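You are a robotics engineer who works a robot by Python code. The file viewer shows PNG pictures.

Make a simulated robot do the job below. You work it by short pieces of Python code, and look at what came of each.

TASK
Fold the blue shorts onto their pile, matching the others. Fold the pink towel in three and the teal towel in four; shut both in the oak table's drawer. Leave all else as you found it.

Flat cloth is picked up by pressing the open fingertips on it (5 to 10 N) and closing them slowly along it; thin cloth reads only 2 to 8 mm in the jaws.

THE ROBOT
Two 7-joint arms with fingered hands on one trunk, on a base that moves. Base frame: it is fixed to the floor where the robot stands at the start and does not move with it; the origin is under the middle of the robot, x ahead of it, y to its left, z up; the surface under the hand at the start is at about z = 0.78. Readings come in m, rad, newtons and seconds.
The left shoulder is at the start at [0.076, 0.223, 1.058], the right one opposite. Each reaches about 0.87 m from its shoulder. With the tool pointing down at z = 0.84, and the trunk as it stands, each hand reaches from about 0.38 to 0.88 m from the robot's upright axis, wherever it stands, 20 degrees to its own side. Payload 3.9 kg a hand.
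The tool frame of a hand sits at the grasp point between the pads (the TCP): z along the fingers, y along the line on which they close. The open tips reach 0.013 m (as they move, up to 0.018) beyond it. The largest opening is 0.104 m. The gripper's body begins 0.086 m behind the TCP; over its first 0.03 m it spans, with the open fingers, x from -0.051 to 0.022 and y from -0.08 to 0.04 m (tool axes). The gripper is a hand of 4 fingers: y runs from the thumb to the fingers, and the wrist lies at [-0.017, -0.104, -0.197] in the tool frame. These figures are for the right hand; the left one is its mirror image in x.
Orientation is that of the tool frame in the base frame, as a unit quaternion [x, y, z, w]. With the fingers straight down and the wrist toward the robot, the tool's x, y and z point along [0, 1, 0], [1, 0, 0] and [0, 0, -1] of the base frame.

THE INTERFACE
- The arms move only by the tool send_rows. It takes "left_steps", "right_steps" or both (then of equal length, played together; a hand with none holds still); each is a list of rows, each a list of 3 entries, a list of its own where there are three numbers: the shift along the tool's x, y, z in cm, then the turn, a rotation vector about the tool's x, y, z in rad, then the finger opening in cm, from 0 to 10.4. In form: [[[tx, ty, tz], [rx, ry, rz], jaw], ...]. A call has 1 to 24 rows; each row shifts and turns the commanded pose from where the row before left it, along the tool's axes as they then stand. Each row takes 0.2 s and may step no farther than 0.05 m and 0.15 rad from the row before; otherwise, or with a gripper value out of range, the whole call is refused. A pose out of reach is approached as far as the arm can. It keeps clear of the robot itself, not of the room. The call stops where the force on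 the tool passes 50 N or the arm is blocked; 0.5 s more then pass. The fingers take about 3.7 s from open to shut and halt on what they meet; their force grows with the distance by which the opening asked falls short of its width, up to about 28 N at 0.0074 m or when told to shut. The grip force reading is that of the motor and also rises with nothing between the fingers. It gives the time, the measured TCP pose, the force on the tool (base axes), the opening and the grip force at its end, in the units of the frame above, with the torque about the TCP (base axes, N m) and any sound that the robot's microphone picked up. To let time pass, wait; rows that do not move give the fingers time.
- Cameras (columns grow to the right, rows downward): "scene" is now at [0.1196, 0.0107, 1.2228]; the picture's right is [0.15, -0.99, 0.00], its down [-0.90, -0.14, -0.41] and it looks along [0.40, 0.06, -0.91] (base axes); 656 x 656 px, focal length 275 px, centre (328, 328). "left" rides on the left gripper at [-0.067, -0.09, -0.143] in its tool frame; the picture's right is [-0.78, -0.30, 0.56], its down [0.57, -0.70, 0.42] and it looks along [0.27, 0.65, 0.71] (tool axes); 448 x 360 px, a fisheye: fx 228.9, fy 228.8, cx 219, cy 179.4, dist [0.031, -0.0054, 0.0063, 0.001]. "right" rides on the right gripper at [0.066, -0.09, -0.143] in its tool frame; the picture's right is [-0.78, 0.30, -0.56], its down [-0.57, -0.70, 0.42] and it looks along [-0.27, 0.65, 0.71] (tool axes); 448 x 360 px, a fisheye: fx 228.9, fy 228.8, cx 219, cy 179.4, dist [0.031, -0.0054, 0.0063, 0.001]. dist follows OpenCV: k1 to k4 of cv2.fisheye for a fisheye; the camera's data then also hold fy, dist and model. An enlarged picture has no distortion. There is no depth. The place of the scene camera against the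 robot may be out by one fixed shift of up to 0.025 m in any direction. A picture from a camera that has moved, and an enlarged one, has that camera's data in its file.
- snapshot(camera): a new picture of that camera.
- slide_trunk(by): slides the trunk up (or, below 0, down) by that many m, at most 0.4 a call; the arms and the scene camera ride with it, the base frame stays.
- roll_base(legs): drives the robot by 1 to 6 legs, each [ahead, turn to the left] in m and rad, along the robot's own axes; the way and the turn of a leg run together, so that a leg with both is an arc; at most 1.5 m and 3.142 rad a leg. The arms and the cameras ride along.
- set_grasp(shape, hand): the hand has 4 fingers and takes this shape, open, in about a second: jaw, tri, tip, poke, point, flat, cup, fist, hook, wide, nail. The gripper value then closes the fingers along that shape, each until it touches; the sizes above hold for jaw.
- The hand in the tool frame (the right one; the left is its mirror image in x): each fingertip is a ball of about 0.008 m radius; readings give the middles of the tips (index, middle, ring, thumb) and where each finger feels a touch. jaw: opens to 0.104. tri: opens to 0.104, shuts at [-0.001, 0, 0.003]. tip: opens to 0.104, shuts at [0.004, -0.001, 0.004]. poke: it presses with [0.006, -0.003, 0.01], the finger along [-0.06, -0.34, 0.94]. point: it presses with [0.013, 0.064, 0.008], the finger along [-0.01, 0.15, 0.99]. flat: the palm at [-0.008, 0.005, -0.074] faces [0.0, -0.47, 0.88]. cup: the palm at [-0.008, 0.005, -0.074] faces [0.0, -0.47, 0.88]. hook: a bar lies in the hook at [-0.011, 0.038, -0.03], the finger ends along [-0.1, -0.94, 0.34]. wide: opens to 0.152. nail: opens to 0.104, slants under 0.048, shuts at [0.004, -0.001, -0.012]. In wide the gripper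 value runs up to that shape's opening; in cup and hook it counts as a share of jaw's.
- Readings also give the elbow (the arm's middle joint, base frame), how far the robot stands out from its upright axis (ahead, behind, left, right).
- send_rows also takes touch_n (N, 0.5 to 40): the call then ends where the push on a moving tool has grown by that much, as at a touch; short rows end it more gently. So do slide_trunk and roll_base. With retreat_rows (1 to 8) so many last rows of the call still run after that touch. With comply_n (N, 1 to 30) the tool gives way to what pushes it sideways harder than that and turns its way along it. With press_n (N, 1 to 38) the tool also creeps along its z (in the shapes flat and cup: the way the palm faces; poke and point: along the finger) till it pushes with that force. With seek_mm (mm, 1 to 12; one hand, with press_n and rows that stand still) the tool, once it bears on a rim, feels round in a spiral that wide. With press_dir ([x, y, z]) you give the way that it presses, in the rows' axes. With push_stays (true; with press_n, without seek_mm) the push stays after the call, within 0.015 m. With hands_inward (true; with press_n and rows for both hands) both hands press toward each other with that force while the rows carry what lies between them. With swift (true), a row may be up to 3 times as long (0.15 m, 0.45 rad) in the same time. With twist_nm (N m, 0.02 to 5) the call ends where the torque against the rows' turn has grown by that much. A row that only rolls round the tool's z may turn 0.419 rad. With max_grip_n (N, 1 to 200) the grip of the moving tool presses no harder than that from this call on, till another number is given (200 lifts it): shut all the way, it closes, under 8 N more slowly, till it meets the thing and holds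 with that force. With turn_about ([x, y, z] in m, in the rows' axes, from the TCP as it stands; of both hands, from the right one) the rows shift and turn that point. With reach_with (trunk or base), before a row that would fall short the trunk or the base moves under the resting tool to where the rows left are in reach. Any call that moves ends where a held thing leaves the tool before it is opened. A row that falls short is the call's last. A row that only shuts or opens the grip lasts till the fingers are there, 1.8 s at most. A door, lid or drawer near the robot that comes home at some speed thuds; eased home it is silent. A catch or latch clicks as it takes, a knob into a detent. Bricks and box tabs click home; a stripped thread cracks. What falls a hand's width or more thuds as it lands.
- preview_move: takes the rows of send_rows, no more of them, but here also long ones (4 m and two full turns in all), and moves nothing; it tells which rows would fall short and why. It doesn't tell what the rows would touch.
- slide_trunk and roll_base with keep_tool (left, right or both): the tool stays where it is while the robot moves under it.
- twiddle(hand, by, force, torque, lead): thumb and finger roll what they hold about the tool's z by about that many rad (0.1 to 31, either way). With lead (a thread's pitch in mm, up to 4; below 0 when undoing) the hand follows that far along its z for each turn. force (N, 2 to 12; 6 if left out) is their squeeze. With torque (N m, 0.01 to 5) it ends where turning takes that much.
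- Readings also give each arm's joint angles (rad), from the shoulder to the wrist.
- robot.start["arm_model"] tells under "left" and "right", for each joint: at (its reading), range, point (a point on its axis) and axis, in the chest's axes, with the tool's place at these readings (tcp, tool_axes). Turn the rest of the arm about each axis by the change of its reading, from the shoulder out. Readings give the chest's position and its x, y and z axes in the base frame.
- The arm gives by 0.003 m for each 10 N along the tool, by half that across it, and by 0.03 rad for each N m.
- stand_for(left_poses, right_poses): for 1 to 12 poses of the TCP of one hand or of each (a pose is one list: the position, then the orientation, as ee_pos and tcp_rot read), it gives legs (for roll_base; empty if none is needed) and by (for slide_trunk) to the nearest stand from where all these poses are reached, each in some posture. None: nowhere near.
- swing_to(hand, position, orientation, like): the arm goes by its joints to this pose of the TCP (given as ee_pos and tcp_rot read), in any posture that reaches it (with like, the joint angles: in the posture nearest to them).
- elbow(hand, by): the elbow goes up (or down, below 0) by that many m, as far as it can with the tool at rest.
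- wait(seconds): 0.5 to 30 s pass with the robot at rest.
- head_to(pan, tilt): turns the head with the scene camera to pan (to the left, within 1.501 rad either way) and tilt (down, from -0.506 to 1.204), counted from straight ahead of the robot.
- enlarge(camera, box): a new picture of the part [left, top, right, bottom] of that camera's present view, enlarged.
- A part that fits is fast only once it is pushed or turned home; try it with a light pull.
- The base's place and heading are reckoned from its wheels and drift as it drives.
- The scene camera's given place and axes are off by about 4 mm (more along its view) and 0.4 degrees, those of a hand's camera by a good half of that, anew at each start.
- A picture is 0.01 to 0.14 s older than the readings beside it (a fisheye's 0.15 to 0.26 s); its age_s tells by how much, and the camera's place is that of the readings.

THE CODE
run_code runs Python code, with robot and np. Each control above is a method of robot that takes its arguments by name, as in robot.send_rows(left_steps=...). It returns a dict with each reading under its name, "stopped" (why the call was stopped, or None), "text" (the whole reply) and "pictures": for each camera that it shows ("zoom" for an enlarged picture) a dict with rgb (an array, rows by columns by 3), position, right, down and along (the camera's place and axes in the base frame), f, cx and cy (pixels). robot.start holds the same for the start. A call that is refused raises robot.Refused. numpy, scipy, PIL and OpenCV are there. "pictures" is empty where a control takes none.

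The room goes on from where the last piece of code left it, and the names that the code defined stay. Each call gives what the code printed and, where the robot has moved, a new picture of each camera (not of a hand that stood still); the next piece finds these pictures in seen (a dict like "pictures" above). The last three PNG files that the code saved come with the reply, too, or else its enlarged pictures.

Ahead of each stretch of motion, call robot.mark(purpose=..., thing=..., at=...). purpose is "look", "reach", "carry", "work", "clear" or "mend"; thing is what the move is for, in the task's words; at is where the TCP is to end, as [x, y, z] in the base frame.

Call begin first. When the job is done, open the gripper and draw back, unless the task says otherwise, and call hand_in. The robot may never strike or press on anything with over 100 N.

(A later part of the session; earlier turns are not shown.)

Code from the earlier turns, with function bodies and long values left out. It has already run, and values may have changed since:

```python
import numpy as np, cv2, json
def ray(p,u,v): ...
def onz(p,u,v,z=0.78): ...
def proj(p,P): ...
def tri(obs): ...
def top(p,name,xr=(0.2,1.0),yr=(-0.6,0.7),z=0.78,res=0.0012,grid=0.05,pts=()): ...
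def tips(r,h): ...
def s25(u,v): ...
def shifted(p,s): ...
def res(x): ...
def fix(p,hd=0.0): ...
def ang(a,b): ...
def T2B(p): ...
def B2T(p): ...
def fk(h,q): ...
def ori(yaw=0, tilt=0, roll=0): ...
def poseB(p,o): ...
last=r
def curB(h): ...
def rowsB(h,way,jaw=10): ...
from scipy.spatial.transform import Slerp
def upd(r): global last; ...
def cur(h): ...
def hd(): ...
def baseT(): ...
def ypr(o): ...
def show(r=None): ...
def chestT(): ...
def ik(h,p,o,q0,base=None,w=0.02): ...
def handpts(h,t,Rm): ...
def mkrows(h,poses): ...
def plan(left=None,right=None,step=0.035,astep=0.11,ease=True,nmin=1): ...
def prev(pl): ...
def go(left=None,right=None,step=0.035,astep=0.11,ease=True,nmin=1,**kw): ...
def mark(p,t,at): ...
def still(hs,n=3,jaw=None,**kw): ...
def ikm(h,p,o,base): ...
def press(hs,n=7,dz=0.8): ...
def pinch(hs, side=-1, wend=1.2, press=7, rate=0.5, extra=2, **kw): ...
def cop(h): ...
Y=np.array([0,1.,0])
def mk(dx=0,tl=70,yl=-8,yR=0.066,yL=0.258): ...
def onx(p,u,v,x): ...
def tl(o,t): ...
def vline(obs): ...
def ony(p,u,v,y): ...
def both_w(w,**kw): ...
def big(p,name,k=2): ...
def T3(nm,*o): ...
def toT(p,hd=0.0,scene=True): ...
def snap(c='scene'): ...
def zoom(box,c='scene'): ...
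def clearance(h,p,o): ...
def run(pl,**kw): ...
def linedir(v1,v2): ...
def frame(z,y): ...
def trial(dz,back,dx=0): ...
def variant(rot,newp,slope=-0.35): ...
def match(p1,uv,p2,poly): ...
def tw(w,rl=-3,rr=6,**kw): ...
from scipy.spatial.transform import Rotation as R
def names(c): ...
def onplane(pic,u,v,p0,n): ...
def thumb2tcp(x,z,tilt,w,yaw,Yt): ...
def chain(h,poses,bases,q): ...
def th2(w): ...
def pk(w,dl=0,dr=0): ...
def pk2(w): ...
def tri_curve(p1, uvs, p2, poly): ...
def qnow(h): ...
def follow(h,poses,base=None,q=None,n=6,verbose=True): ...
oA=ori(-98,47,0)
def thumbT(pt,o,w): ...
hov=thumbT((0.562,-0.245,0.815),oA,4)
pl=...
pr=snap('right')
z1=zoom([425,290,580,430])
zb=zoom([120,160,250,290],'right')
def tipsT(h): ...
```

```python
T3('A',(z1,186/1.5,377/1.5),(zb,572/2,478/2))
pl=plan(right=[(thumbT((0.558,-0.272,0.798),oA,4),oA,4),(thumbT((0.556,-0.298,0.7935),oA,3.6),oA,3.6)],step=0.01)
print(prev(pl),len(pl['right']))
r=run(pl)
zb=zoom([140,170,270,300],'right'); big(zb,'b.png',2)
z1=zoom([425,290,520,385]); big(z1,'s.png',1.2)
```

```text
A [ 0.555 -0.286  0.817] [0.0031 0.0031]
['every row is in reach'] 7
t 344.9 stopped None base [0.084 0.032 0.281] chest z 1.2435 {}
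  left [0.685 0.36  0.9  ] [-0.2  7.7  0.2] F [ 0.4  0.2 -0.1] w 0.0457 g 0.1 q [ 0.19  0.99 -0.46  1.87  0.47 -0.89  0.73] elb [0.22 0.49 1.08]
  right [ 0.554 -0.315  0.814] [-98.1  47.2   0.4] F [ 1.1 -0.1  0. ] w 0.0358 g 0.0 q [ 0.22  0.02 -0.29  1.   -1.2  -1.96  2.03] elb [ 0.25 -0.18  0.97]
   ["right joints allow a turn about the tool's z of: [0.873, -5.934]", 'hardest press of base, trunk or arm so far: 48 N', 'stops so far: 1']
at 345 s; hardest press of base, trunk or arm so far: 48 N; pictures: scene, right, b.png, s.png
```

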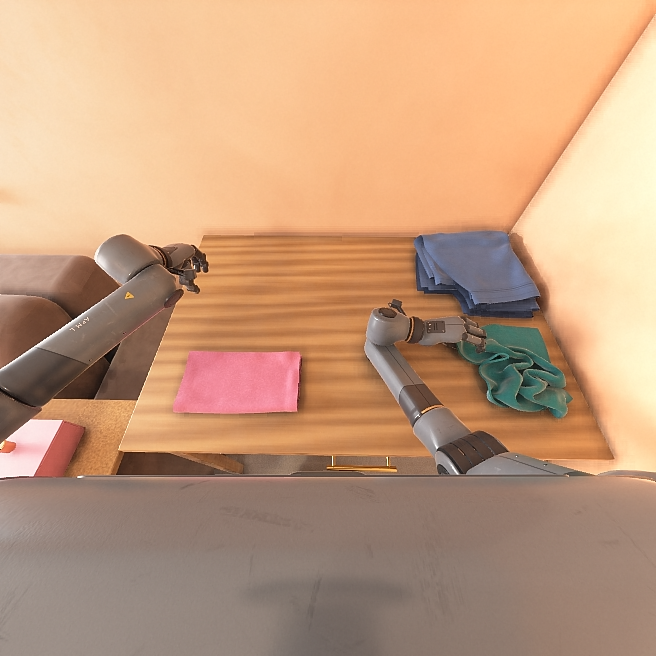

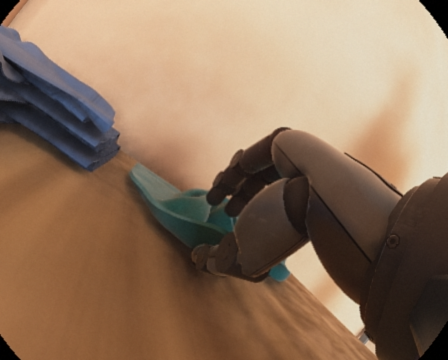

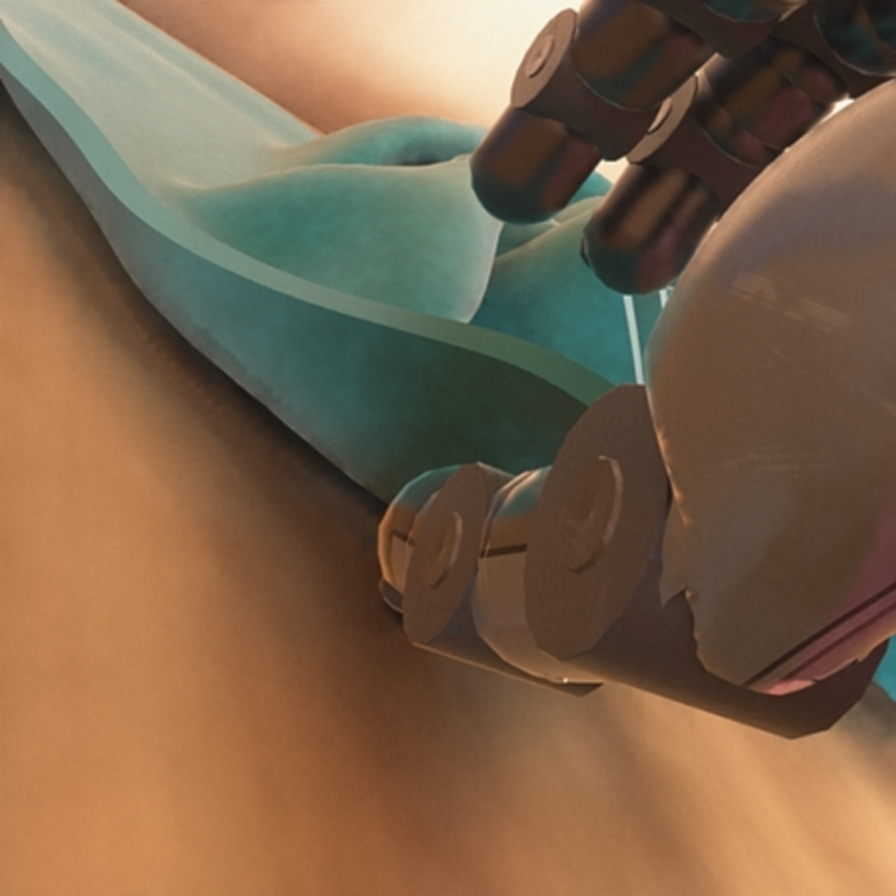

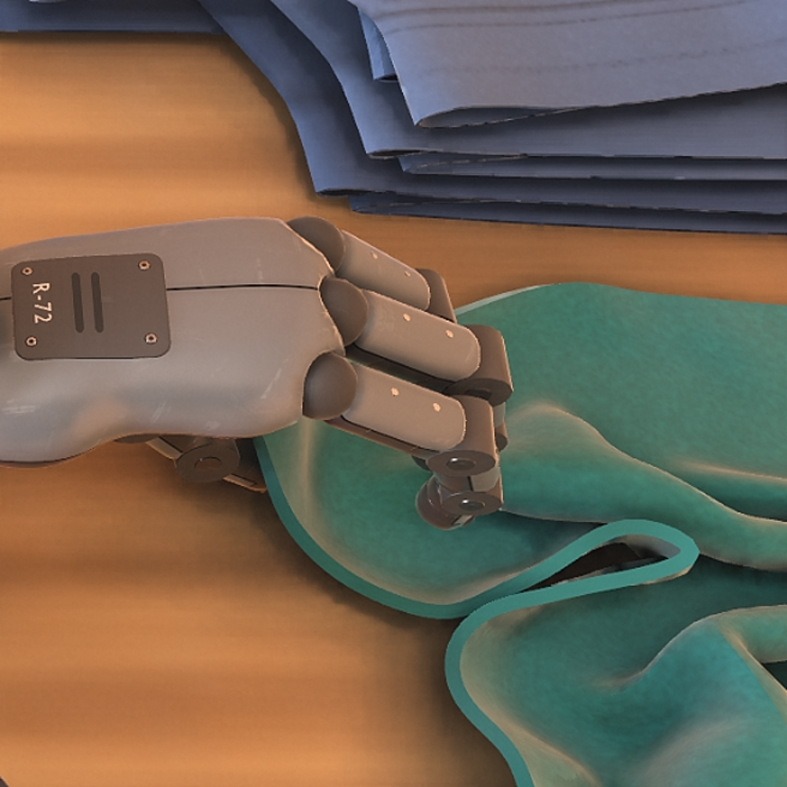

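```python
pl=plan(right=[(thumbT((0.556,-0.301,0.7965),oA,0),oA,0)],step=0.002,ease=False)
print(len(pl['right']))
r=run(pl,quiet=True)
r=still(['right'],2,0); show()
zb=zoom([140,170,270,300],'right'); big(zb,'b.png',2)
```

```text
8
t 347.7 stopped None base [0.084 0.032 0.281] chest z 1.244 {}
  left [0.68  0.358 0.904] [-0.3  8.   0.3] F [ 0.5  0.4 -0.1] w 0.0457 g 0.0 q [ 0.18  0.99 -0.46  1.87  0.47 -0.89  0.73] elb [0.22 0.49 1.08]
  right [ 0.555 -0.308  0.809] [-99.   46.7   0.9] F [ 0.9 -0.3  0. ] w 0.0 g 28.4 q [ 0.26  0.   -0.29  0.94 -1.19 -1.96  2.06] elb [ 0.26 -0.18  0.97]
   ["right joints allow a turn about the tool's z of: [0.873, -5.934]", 'the right forearm leant on something, up to 49 N', 'hardest press of base, trunk or arm so far: 49 N', 'stops so far: 1']
at 348 s; hardest press of base, trunk or arm so far: 49 N; pictures: scene, right, left, b.png
```

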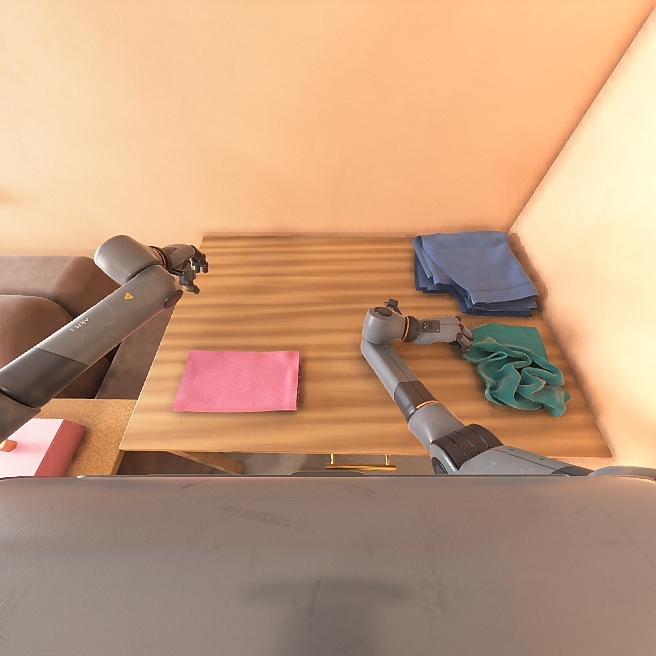

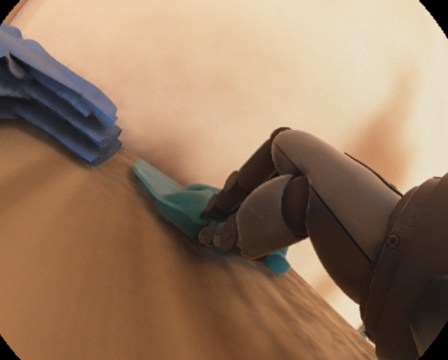

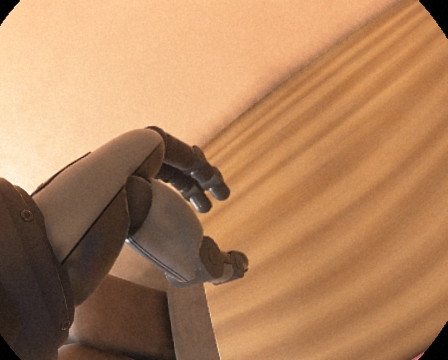

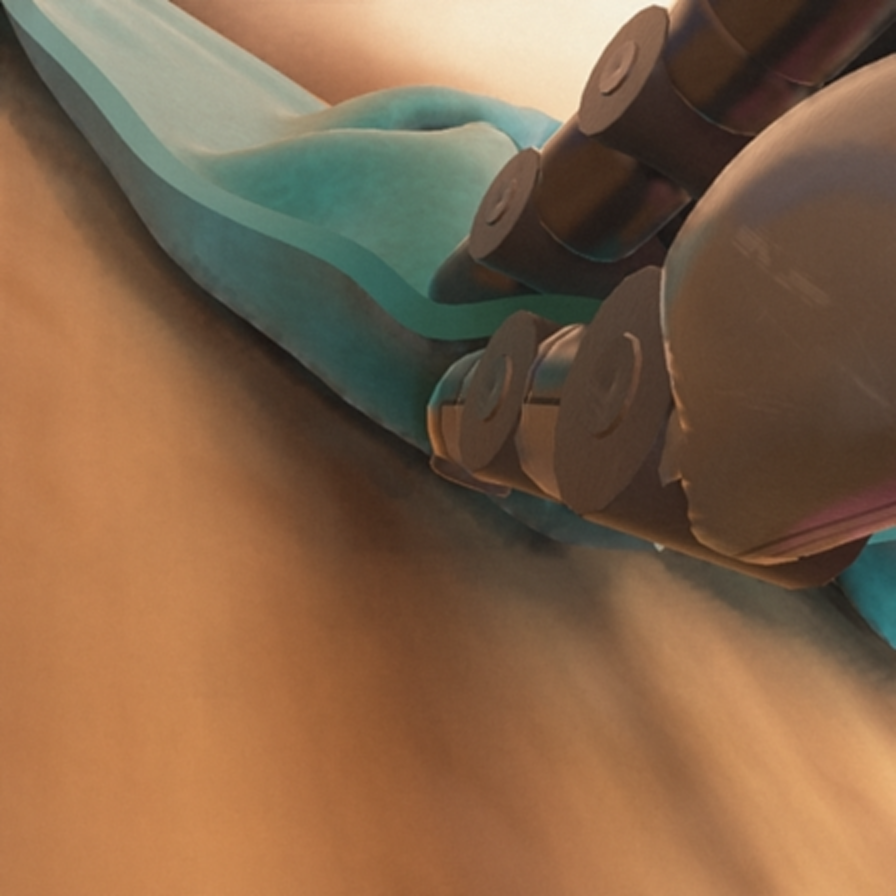

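```python
_,_,_,pts=ik('right',*cur('right'),qnow('right')); print(np.round(pts,3))
mark('carry','teal towel, lift to hang',[0.53,-0.17,1.22])
pl=plan(right=[((0.553,-0.305,0.87),ori(-92,42,0),0),((0.545,-0.28,0.99),ori(-62,40,0),0),((0.54,-0.22,1.12),ori(-20,50,0),0),((0.54,-0.17,1.22),ori(10,60,0),0)],step=0.03,astep=0.11)
print(prev(pl),len(pl['right']))
r=run(pl)
```

```text
[[ 0.149 -0.124  1.244]
 [ 0.155 -0.193  1.245]
 [ 0.176 -0.192  1.161]
 [ 0.254 -0.179  0.972]
 [ 0.339 -0.152  0.902]
 [ 0.569 -0.093  0.868]
 [ 0.561 -0.147  0.862]]
['right hand would fall short: row 14, 15, 16, 17, 18, 19, 20 (row 14: joint 4 at its end (1 is at the shoulder); short by 0.005 m and 0.035 rad; the last pose is in reach with the trunk moved by 0.1 m; with reach_with the robot looks for a place from which the rows are in reach)'] 20
NOT RUN ['right hand would fall short: row 14, 15, 16, 17, 18, 19, 20 (row 14: joint 4 at its end (1 is at the shoulder); short by 0.005 m and 0.035 rad; the last pose is in reach with the trunk moved by 0.1 m; with reach_with the robot looks for a place from which the rows are in reach)']
Traceback (most recent call last):
  File "code147", line 5, in <module>
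    r=run(pl)
  File "code92", line 15, in run
    return _run(pl,**kw)
  File "code16", line 39, in run
    if any('fall short' in l for l in t): print('NOT RUN',t);raise RuntimeError('short')
                                                             ^^^^^^^^^^^^^^^^^^^^^^^^^^^
RuntimeError: short
at 348 s; hardest press of base, trunk or arm so far: 49 N; pictures: scene
```

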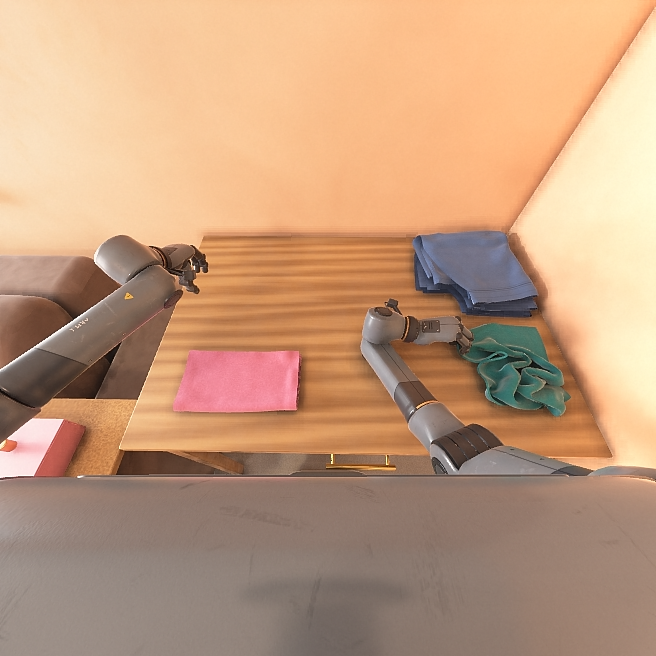

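```python
pl=plan(right=[((0.553,-0.305,0.87),ori(-92,42,0),0),((0.548,-0.27,0.97),ori(-55,38,0),0),((0.56,-0.20,1.04),ori(0,45,0),0)],step=0.03,astep=0.11)
print(prev(pl),len(pl['right']))
r=run(pl)
```

```text
['every row is in reach'] 18
t 351.8 stopped None base [0.084 0.032 0.281] chest z 1.2435 {}
  left [0.685 0.36  0.901] [-0.2  7.7  0.2] F [ 0.5  0.2 -0.2] w 0.0457 g 0.1 q [ 0.18  0.99 -0.46  1.87  0.47 -0.89  0.73] elb [0.22 0.49 1.08]
  right [ 0.564 -0.196  1.034] [ 0.4 44.  -0.1] F [-0.1  0.  -0.6] w 0.0 g 28.4 q [-0.45  0.86 -0.33  2.42 -0.74 -0.68  1.34] elb [ 0.06 -0.4   1.06]
   ["right joints allow a turn about the tool's z of: [1.571, -4.189]", 'the right forearm leant on something, up to 42 N', 'hardest press of base, trunk or arm so far: 49 N', 'stops so far: 1']
at 352 s; hardest press of base, trunk or arm so far: 49 N; pictures: scene, right, left
```

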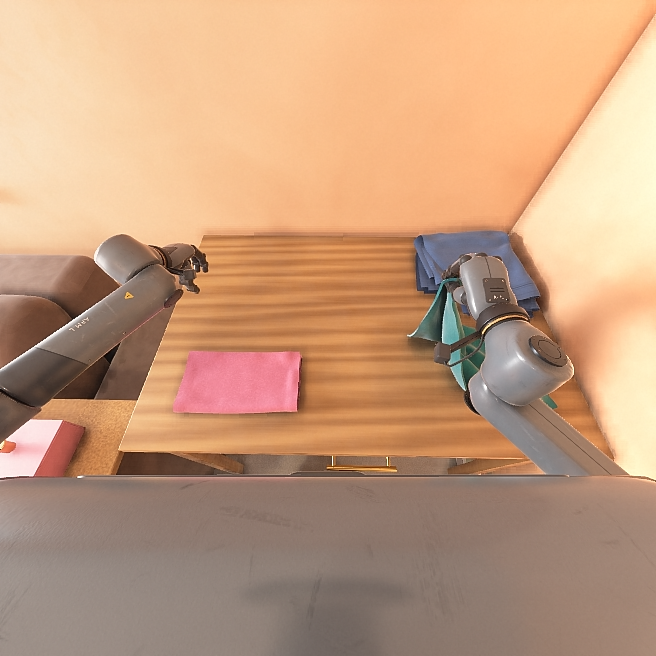

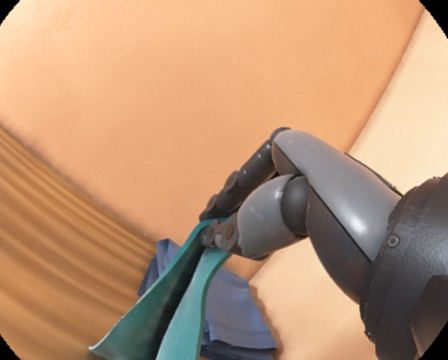

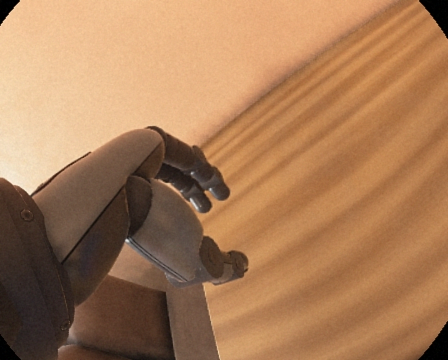

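```python
show(robot.roll_base(legs=[[-0.13,0]],keep_tool='right'))
oH=frame(np.array([0.35,-0.9,-0.25]),np.array([0.93,0.36,0.0]))
print(np.round(oH.as_matrix().T,2))
pl=plan(right=[((0.555,-0.19,1.12),ori(3,40,0),0),((0.55,-0.19,1.21),ori(5,35,0),0)],
        left=[((0.54,0.20,0.96),Slerp([0,1],R.concatenate([cur('left')[1],oH]))(0.55),4),((0.52,0.03,0.98),oH,4)],step=0.035,astep=0.11)
print(prev(pl),len(pl['right']))
follow('left',[((0.54,0.20,0.96),Slerp([0,1],R.concatenate([cur('left')[1],oH]))(0.55)),((0.52,0.03,0.98),oH),((0.55,-0.13,0.95),oH)])
```

```text
t 355.9 stopped None base [-0.046  0.033  0.281] chest z 1.2437 {}
  left [0.554 0.359 0.9  ] [-0.3  7.7  0.2] F [ 0.3  0.3 -0.2] w 0.0457 g 0.0 q [ 0.18  0.99 -0.46  1.87  0.47 -0.89  0.73] elb [0.09 0.49 1.08]
  right [ 0.562 -0.196  1.034] [ 0.1 44.1  0. ] F [0.  0.6 0. ] w 0.0 g 27.6 q [ 0.04  0.82 -0.45  2.08 -0.49 -0.72  1.26] elb [ 0.06 -0.39  1.04]
   ['hardest press of base, trunk or arm so far: 49 N', 'stops so far: 1']
[[-0.09  0.23 -0.97]
 [ 0.93  0.36  0.  ]
 [ 0.35 -0.9  -0.25]]
['every row is in reach'] 14
   l [0.54 0.2  0.96] [ 13.   7. -42.] err 0.000 0.00 worst 0.000 [ 0.07  0.69 -0.34  2.06  0.53 -0.78  1.07] elb [0.07 0.43 1.02]
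   l [0.52 0.03 0.98] [ 21.   0. -76.] err 0.000 0.00 worst 0.000 [-0.08  0.1  -0.47  1.98  0.21 -0.5   1.26] elb [0.02 0.27 0.95]
   l [ 0.55 -0.13  0.95] [ 21.   0. -76.] err 0.000 0.00 worst 0.000 [ 0.05 -0.35 -0.51  1.45 -0.25 -0.3   1.39] elb [0.06 0.14 0.98]
at 356 s; hardest press of base, trunk or arm so far: 49 N; pictures: scene, left
```

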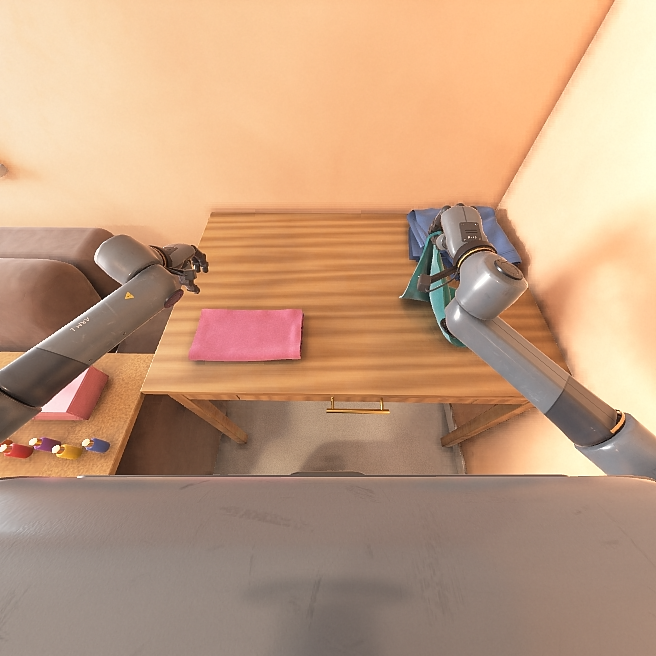

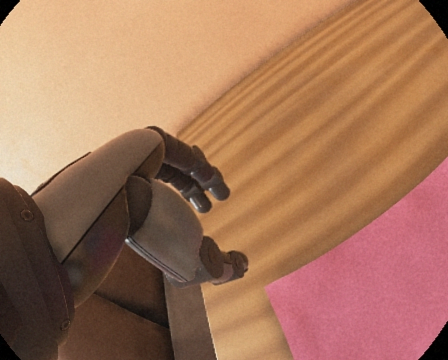

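```python
def wristT(h,p,o): return np.array(p)+o.apply([-0.017 if h=='right' else 0.017,-0.104,-0.197])
def wristclear(h,p,o):
    w=wristT(h,p,o)
    dx=max(0.29-w[0],0); dy=max(w[1]-0.47,0); dz=max(w[2]-0.78,0.66-w[2],0)
    return np.sqrt(dx*dx+dy*dy+dz*dz), w[1]+0.603
print(type(pl['right'][0]),pl['right'][0])
mark('reach','teal towel second corner',[0.53,-0.07,0.96])
pl=plan(right=[((0.555,-0.165,1.12),ori(3,40,0),0),((0.55,-0.125,1.22),ori(5,35,0),0)],
        left=[((0.54,0.24,0.96),Slerp([0,1],R.concatenate([cur('left')[1],oH]))(0.55),4),((0.52,0.09,0.98),oH,4)],step=0.03,astep=0.11)
print(prev(pl),len(pl['right']))
r=run(pl)
show(robot.wait(seconds=0.8))
pl_=snap('left'); big(pl_,'a.png',2)
z1=zoom([330,180,520,370]); big(z1,'s.png',1.3)
```

```text
<class 'tuple'> (array([ 0.56167723, -0.19560265,  1.03880779]), Rotation.from_matrix(array([[-5.61154997e-03,  7.22013043e-01,  6.91856688e-01],
                            [ 9.99984162e-01,  3.75295003e-03,  4.19419552e-03],
                            [ 4.31760291e-04,  6.91869266e-01, -7.22022667e-01]])), np.float64(0.0))
['every row is in reach'] 14
t 359.4 stopped None base [-0.046  0.033  0.281] chest z 1.2442 {}
  left [0.52 0.09 0.98] [ 21.2   0.1 -75.4] F [ 0.3 -0.4  0. ] w 0.041 g 0.0 q [-0.1   0.24 -0.38  2.04  0.43 -0.5   1.18] elb [0.02 0.31 0.96]
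  right [ 0.55  -0.125  1.22 ] [ 4.7 34.9  0.1] F [-0.2  0.6 -0.5] w 0.0 g 27.9 q [ 0.62  0.99 -0.45  2.33  0.3  -1.32  1.  ] elb [ 0.19 -0.41  1.13]
   ["left joints allow a turn about the tool's z of: [5.934, -1.222]", "right joints allow a turn about the tool's z of: [0.873, -4.189]", 'hardest press of base, trunk or arm so far: 49 N', 'stops so far: 1']
t 360.3 stopped None base [-0.046  0.033  0.281] chest z 1.2442 {}
  left [0.52 0.09 0.98] [ 21.2   0.1 -75.4] F [ 0.4 -0.4 -0.1] w 0.041 g 0.0 q [-0.1   0.24 -0.38  2.04  0.43 -0.5   1.18] elb [0.02 0.31 0.96]
  right [ 0.549 -0.125  1.22 ] [ 4.8 35.   0.1] F [-0.3  0.5 -0.5] w 0.0 g 27.8 q [ 0.62  0.99 -0.45  2.33  0.3  -1.32  1.  ] elb [ 0.19 -0.41  1.13]
   ['hardest press of base, trunk or arm so far: 49 N', 'stops so far: 1']
at 361 s; hardest press of base, trunk or arm so far: 49 N; pictures: scene, right, left, a.png, s.png
```

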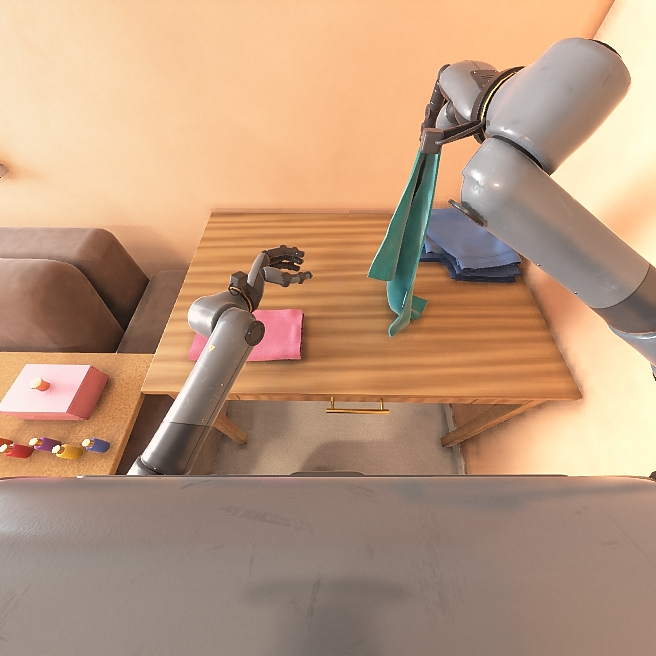

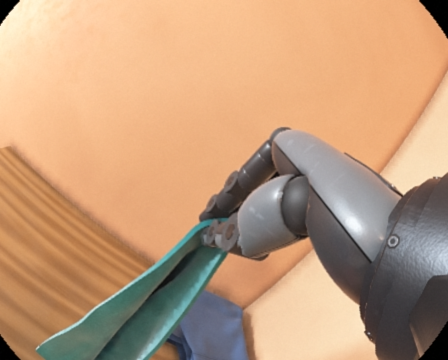

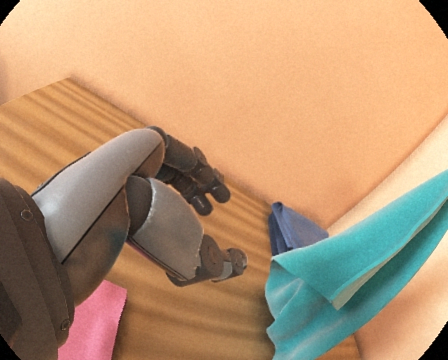

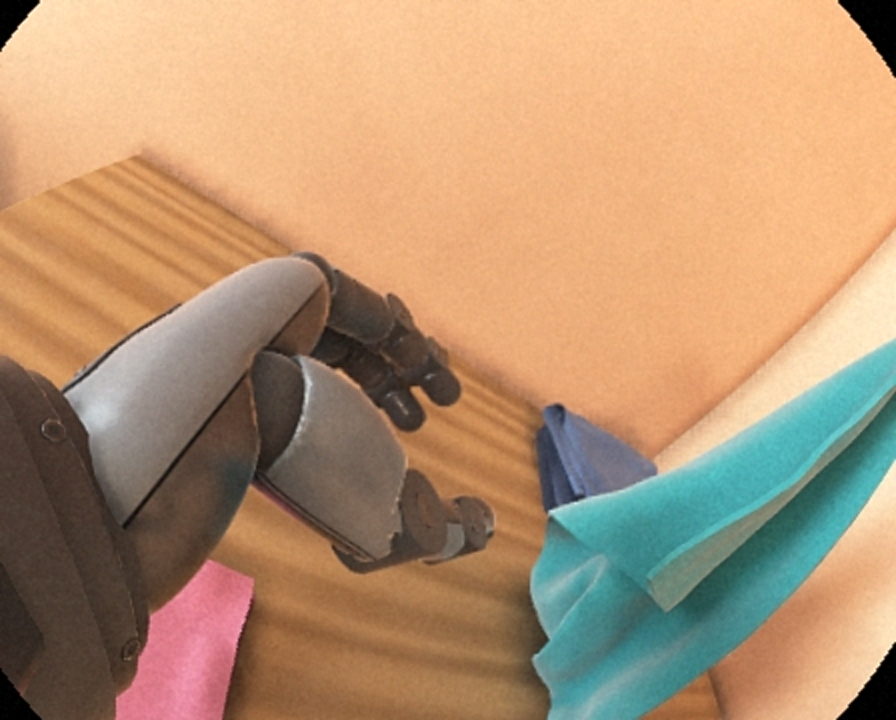

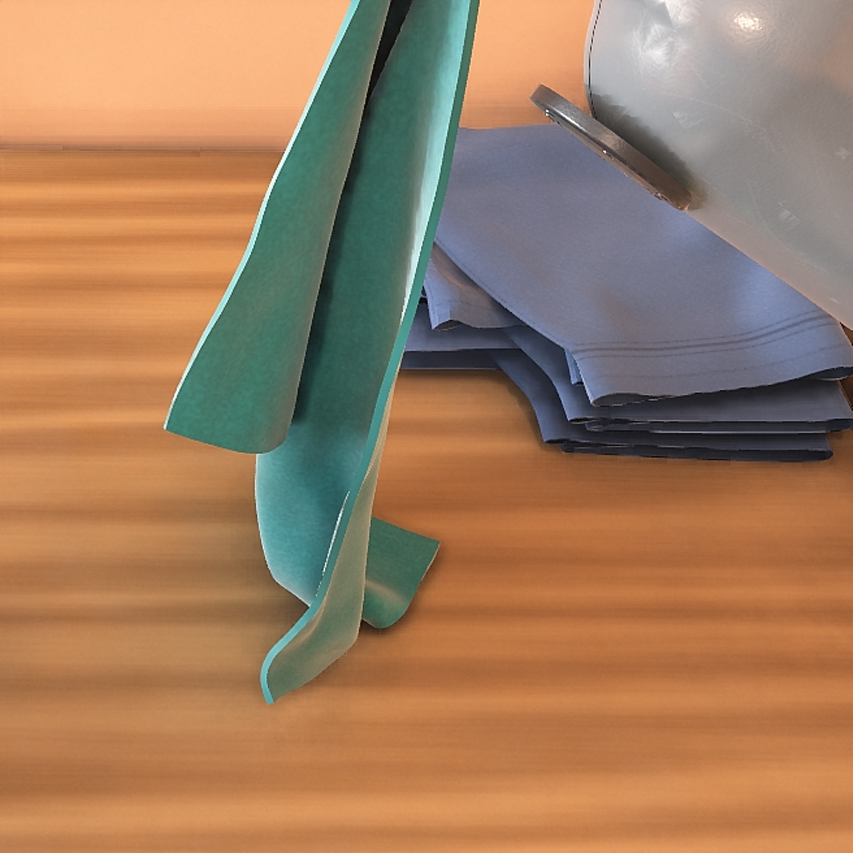

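```python
za=zoom([255,200,415,360],'left'); big(za,'a.png',2)
zb=zoom([15,240,135,360],'right'); big(zb,'b.png',1.5)
pr=snap('right')
T3('C',(z1,167/1.3,429/1.3),(pl_,648/2,585/2))
T3('C',(z1,167/1.3,429/1.3),(pr,37,348))
print(np.round(onz(z1,271/1.3,703/1.3,0.783),3),np.round(onz(z1,440/1.3,543/1.3,0.783),3))
```

```text
C [ 0.499 -0.057  0.975] [0.0007 0.0007]
C [ 0.491 -0.056  0.985] [0.0006 0.0006]
[ 0.46  -0.14   0.783] [ 0.583 -0.264  0.783]
at 364 s; hardest press of base, trunk or arm so far: 49 N; pictures: a.png, b.png
```

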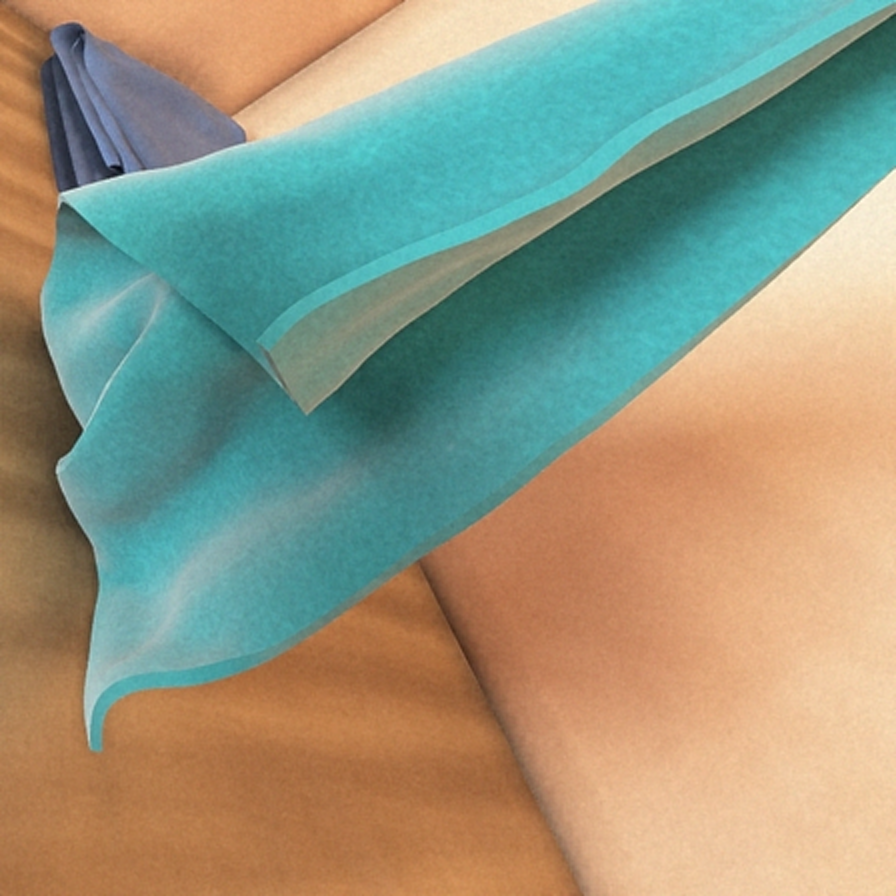

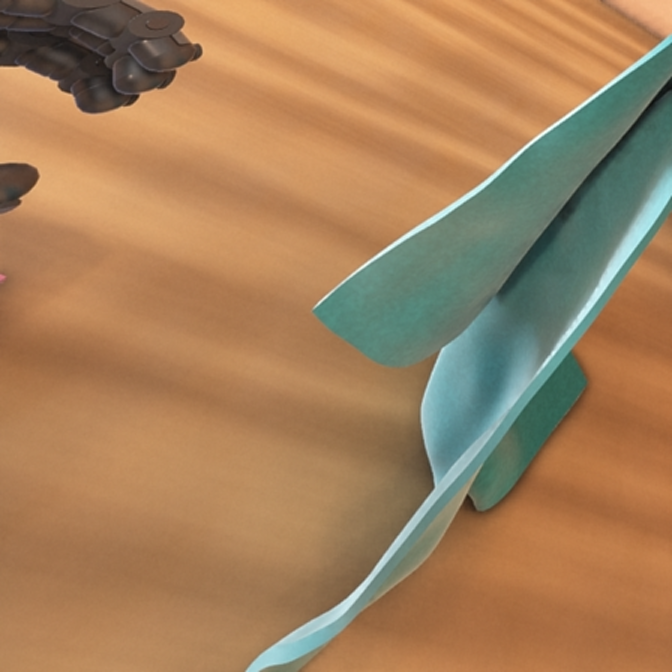

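```python
T3('C',(z1,167/1.3,429/1.3),(za,266/2,345/2),(zb,314/1.5,312/1.5))
T3('bend',(z1,268/1.3,452/1.3),(za,306/2,413/2),(zb,400/1.5,367/1.5))
print('short hem'); tri_curve(za,np.array([(300,305),(350,278),(450,233),(600,155)])/2,z1,np.array([(167,429),(185,378),(212,318),(245,262),(262,208),(300,122),(354,2)])/1.3)
```

```text
C [ 0.494 -0.054  0.98 ] [0.002  0.0007 0.0016]
bend [ 0.494 -0.104  0.962] [0.0046 0.002  0.0037]
short hem
[ 0.503 -0.06   0.993] 0.0001 [137. 307.]
[ 0.505 -0.063  1.009] 0.0001 [145. 284.]
[ 0.508 -0.071  1.039] 0.0 [164. 243.]
[ 0.514 -0.083  1.082] 0.0001 [197. 174.]
at 364 s; hardest press of base, trunk or arm so far: 49 N; pictures: none, as the robot has not moved
```

```python
oC=frame(np.array([0.10,-0.93,-0.35]),np.array([0.97,0.14,-0.12]))
zC=oC.apply([0,0,1]); G_=np.array([0.500,-0.078,0.989])
pl=plan(left=[(G_-0.07*zC,oC,3.4),(G_,oC,3.4)],step=0.022)
print(prev(pl),len(pl['left']))
r=run(pl)
za=zoom([170,150,330,310],'left'); big(za,'a.png',1.6)
zb=zoom([15,280,95,360],'right'); big(zb,'b.png',1.5)
z1=zoom([330,220,420,310]); big(z1,'s.png',1.1)
```

```text
['every row is in reach'] 10
t 366.4 stopped None base [-0.046  0.033  0.281] chest z 1.2438 {}
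  left [ 0.5   -0.078  0.99 ] [  8.8  -6.8 -69.6] F [ 0.3 -0.2  0.2] w 0.0338 g 0.1 q [ 0.2   0.22 -0.71  1.91  0.2  -0.68  1.56] elb [0.1  0.29 0.97]
  right [ 0.549 -0.125  1.22 ] [ 4.8 35.   0.1] F [-0.4  0.7 -0.6] w 0.0 g 27.8 q [ 0.62  0.99 -0.45  2.33  0.3  -1.32  1.  ] elb [ 0.19 -0.41  1.13]
   ["left joints allow a turn about the tool's z of: [6.109, -1.047]", 'hardest press of base, trunk or arm so far: 49 N', 'stops so far: 1']
at 366 s; hardest press of base, trunk or arm so far: 49 N; pictures: scene, left, a.png, b.png, s.png
```

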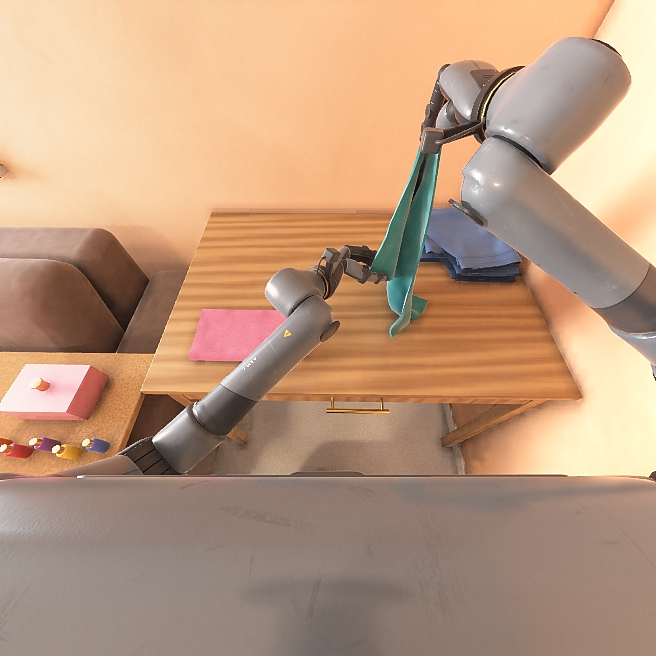

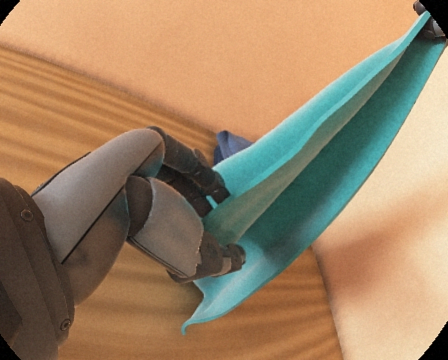

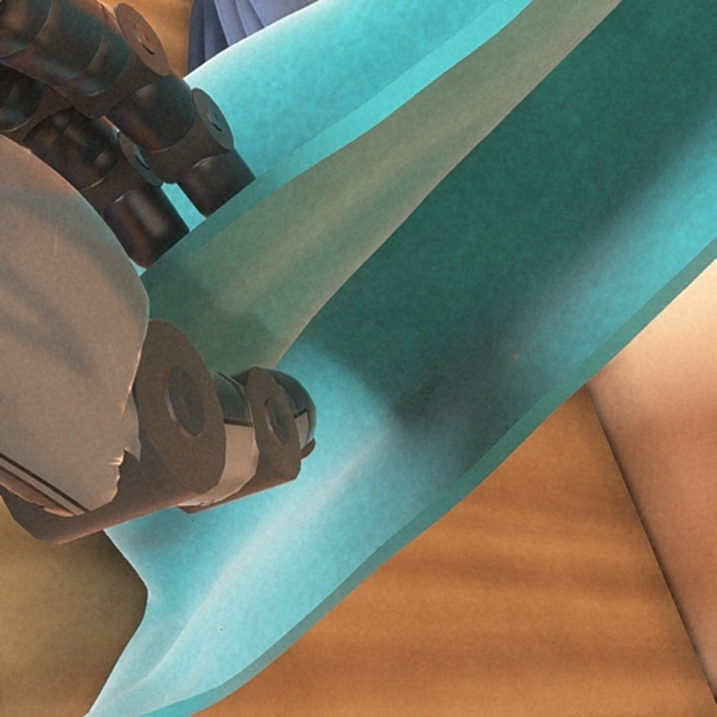

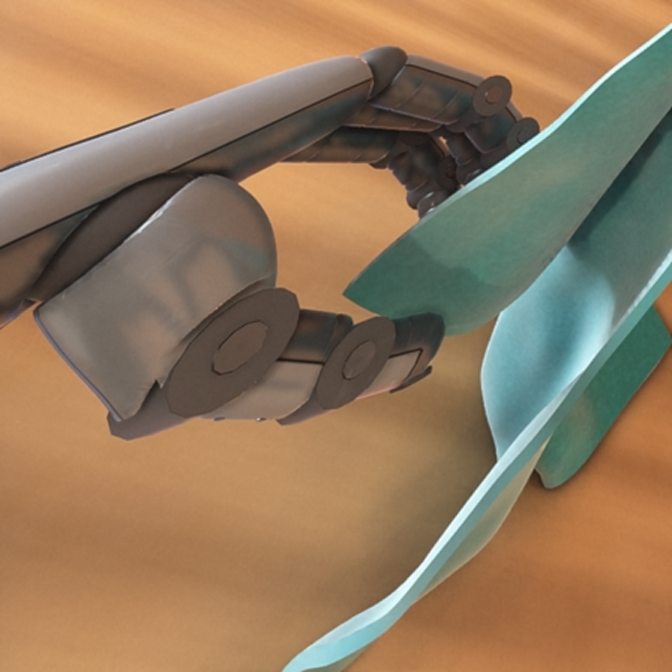

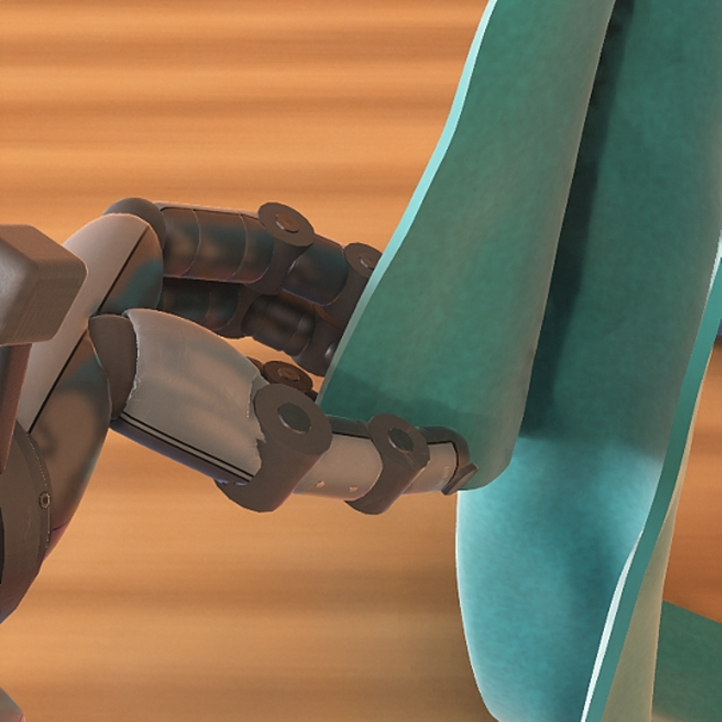

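```python
r=still(['left'],7,0); show()
za=zoom([170,150,330,310],'left'); big(za,'a.png',1.6)
pL0,oL0_=cur('left'); pR0,oR0_=cur('right')
d0=pL0-pR0; print(np.linalg.norm(d0))
oLe=ori(0,30,-5); oRe=ori(0,30,33)
m0=(pL0+pR0)/2; m1=np.array([0.435,-0.15,1.262]); u0=d0/np.linalg.norm(d0)
Lw=[];Rw=[]
for t in [0.25,0.5,0.75,1]:
    om=np.arccos(u0@Y); u=(np.sin((1-t)*om)*u0+np.sin(t*om)*Y)/np.sin(om)
    m=m0+(m1-m0)*t; dd=0.236-0.012*np.sin(np.pi*t)
    Lw.append((m+u*dd/2,Slerp([0,1],R.concatenate([oL0_,oLe]))(t),0)); Rw.append((m-u*dd/2,Slerp([0,1],R.concatenate([oR0_,oRe]))(t),0))
pl=plan(left=Lw,right=Rw,step=0.025,astep=0.09)
print(prev(pl),len(pl['left']))
follow('left',[w[:2] for w in Lw]); follow('right',[w[:2] for w in Rw]);
```

```text
t 369.6 stopped None base [-0.046  0.033  0.281] chest z 1.2438 {}
  left [ 0.5   -0.078  0.99 ] [  8.8  -6.8 -69.6] F [ 0.3 -0.2  0.2] w 0.0 g 27.8 q [ 0.2   0.22 -0.71  1.91  0.2  -0.68  1.56] elb [0.1  0.29 0.97]
  right [ 0.549 -0.125  1.22 ] [ 4.8 35.   0.1] F [-0.5  0.5 -0.6] w 0.0 g 27.9 q [ 0.62  0.99 -0.45  2.33  0.3  -1.32  1.  ] elb [ 0.19 -0.41  1.13]
   ["left joints allow a turn about the tool's z of: [6.109, -1.047]", 'hardest press of base, trunk or arm so far: 49 N', 'stops so far: 1']
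0.2401061640191688
['every row is in reach'] 15
   l [ 0.482 -0.055  1.049] [ 11.   3. -54.] err 0.000 0.00 worst 0.000 [ 0.28  0.27 -0.75  2.12  0.03 -1.04  1.53] elb [0.13 0.31 0.98]
   l [ 0.465 -0.039  1.114] [ 10.  13. -39.] err 0.000 0.00 worst 0.000 [ 0.48  0.29 -0.79  2.25 -0.04 -1.42  1.44] elb [0.18 0.31 1.  ]
   l [ 0.449 -0.031  1.185] [  7.  22. -23.] err 0.000 0.00 worst 0.000 [ 0.77  0.26 -0.82  2.27 -0.05 -1.77  1.3 ] elb [0.25 0.28 1.06]
   l [ 0.435 -0.032  1.262] [ 0. 30. -5.] err 0.000 0.00 worst 0.000 [ 0.86 -0.17 -0.7   2.1  -0.45 -1.96  0.71] elb [0.24 0.16 1.07]
   r [ 0.523 -0.172  1.24 ] [ 3. 34.  8.] err 0.000 0.00 worst 0.000 [ 0.4   1.05 -0.1   2.42  0.57 -1.22  0.91] elb [ 0.14 -0.43  1.12]
   r [ 0.495 -0.212  1.253] [ 2. 33. 17.] err 0.000 0.00 worst 0.000 [ 0.21  1.    0.22  2.45  0.85 -1.19  0.78] elb [ 0.11 -0.43  1.1 ]
   r [ 0.465 -0.245  1.26 ] [ 1. 32. 25.] err 0.000 0.00 worst 0.000 [ 0.11  0.9   0.47  2.45  1.11 -1.22  0.65] elb [ 0.08 -0.43  1.08]
   r [ 0.435 -0.268  1.262] [ 0. 30. 33.] err 0.000 0.00 worst 0.000 [ 0.05  0.81  0.66  2.45  1.33 -1.28  0.57] elb [ 0.06 -0.41  1.06]
at 370 s; hardest press of base, trunk or arm so far: 49 N; pictures: scene, left, a.png
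```

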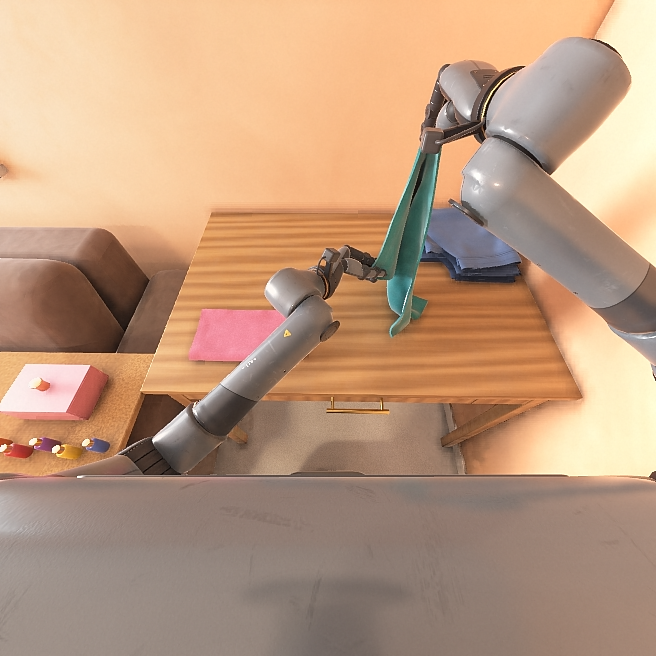

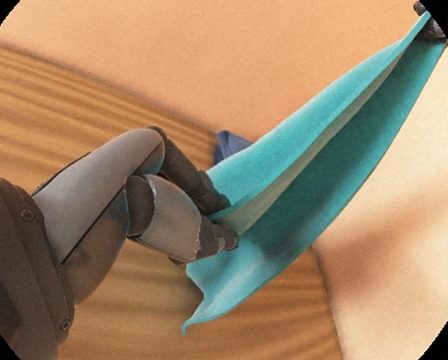

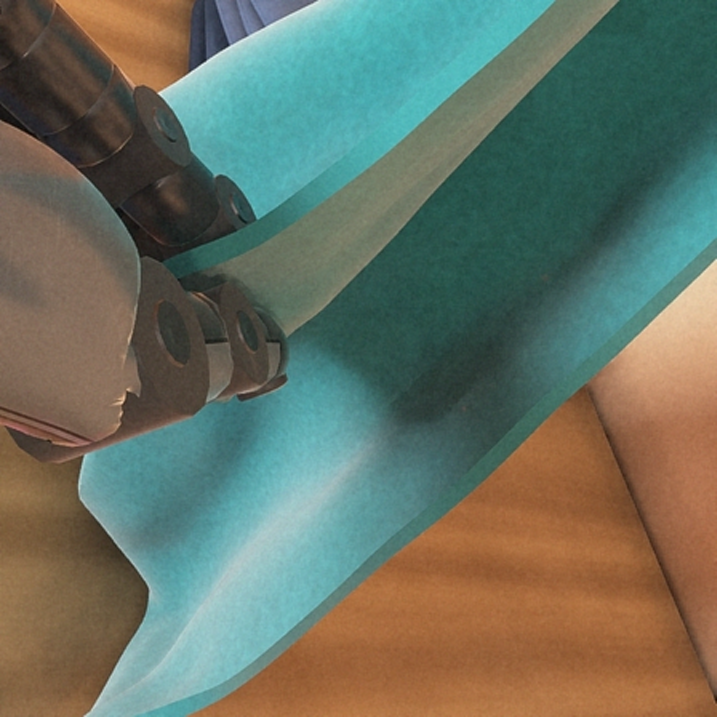

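```python
oLe=ori(0,42,-5); oRe=ori(0,38,33); m1=np.array([0.47,-0.15,1.255])
Lw=[];Rw=[]
for t in [0.25,0.5,0.75,1]:
    om=np.arccos(u0@Y); u=(np.sin((1-t)*om)*u0+np.sin(t*om)*Y)/np.sin(om)
    m=m0+(m1-m0)*t; dd=0.238-0.012*np.sin(np.pi*t)
    Lw.append((m+u*dd/2,Slerp([0,1],R.concatenate([oL0_,oLe]))(t),0)); Rw.append((m-u*dd/2,Slerp([0,1],R.concatenate([oR0_,oRe]))(t),0))
pl=plan(left=Lw,right=Rw,step=0.025,astep=0.09)
print(prev(pl),len(pl['left']))
follow('left',[w[:2] for w in Lw]); follow('right',[w[:2] for w in Rw])
mark('work','spread teal towel',Rw[-1][0])
r=run(pl)
```

```text
['every row is in reach'] 17
   l [ 0.491 -0.054  1.046] [ 12.   6. -55.] err 0.000 0.00 worst 0.000 [ 0.26  0.25 -0.75  2.09 -0.04 -0.98  1.53] elb [0.12 0.3  0.97]
   l [ 0.482 -0.038  1.11 ] [ 12.  19. -41.] err 0.000 0.00 worst 0.000 [ 0.43  0.27 -0.8   2.19 -0.19 -1.29  1.42] elb [0.17 0.3  0.99]
   l [ 0.476 -0.03   1.18 ] [  9.  31. -25.] err 0.000 0.00 worst 0.000 [ 0.67  0.26 -0.85  2.21 -0.27 -1.58  1.26] elb [0.23 0.28 1.03]
   l [ 0.47  -0.031  1.255] [-0. 42. -5.] err 0.000 0.00 worst 0.000 [ 0.96  0.24 -0.88  2.15 -0.3  -1.79  1.06] elb [0.28 0.26 1.1 ]
   r [ 0.532 -0.173  1.239] [ 4. 36.  8.] err 0.000 0.00 worst 0.000 [ 0.39  1.05 -0.12  2.39  0.53 -1.16  0.91] elb [ 0.14 -0.43  1.12]
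   r [ 0.512 -0.213  1.25 ] [ 3. 37. 16.] err 0.000 0.00 worst 0.000 [ 0.19  1.01  0.17  2.42  0.77 -1.06  0.77] elb [ 0.1  -0.44  1.1 ]
   r [ 0.492 -0.246  1.255] [ 1. 38. 25.] err 0.000 0.00 worst 0.000 [ 0.06  0.93  0.4   2.41  1.03 -1.01  0.61] elb [ 0.07 -0.43  1.08]
   r [ 0.47  -0.269  1.255] [-0. 38. 33.] err 0.000 0.00 worst 0.000 [-0.02  0.84  0.56  2.4   1.27 -1.01  0.47] elb [ 0.05 -0.42  1.06]
t 373.5 stopped None base [-0.046  0.033  0.281] chest z 1.2442 {}
  left [ 0.471 -0.032  1.255] [-0.3 41.8 -4.8] F [ 0.5 -0.6 -0.8] w 0.0 g 27.3 q [ 0.96  0.24 -0.88  2.15 -0.29 -1.79  1.06] elb [0.28 0.26 1.1 ]
  right [ 0.47  -0.269  1.255] [-0.1 38.2 32.9] F [-0.6  1.   0.2] w 0.0 g 28.3 q [-0.06  0.88  0.56  2.4   1.29 -0.96  0.48] elb [ 0.04 -0.42  1.07]
   ["left joints allow a turn about the tool's z of: [4.887, -0.698]", "right joints allow a turn about the tool's z of: [2.269, -3.491]", 'hardest press of base, trunk or arm so far: 49 N', 'stops so far: 1']
at 374 s; hardest press of base, trunk or arm so far: 49 N; pictures: scene, right, left
```

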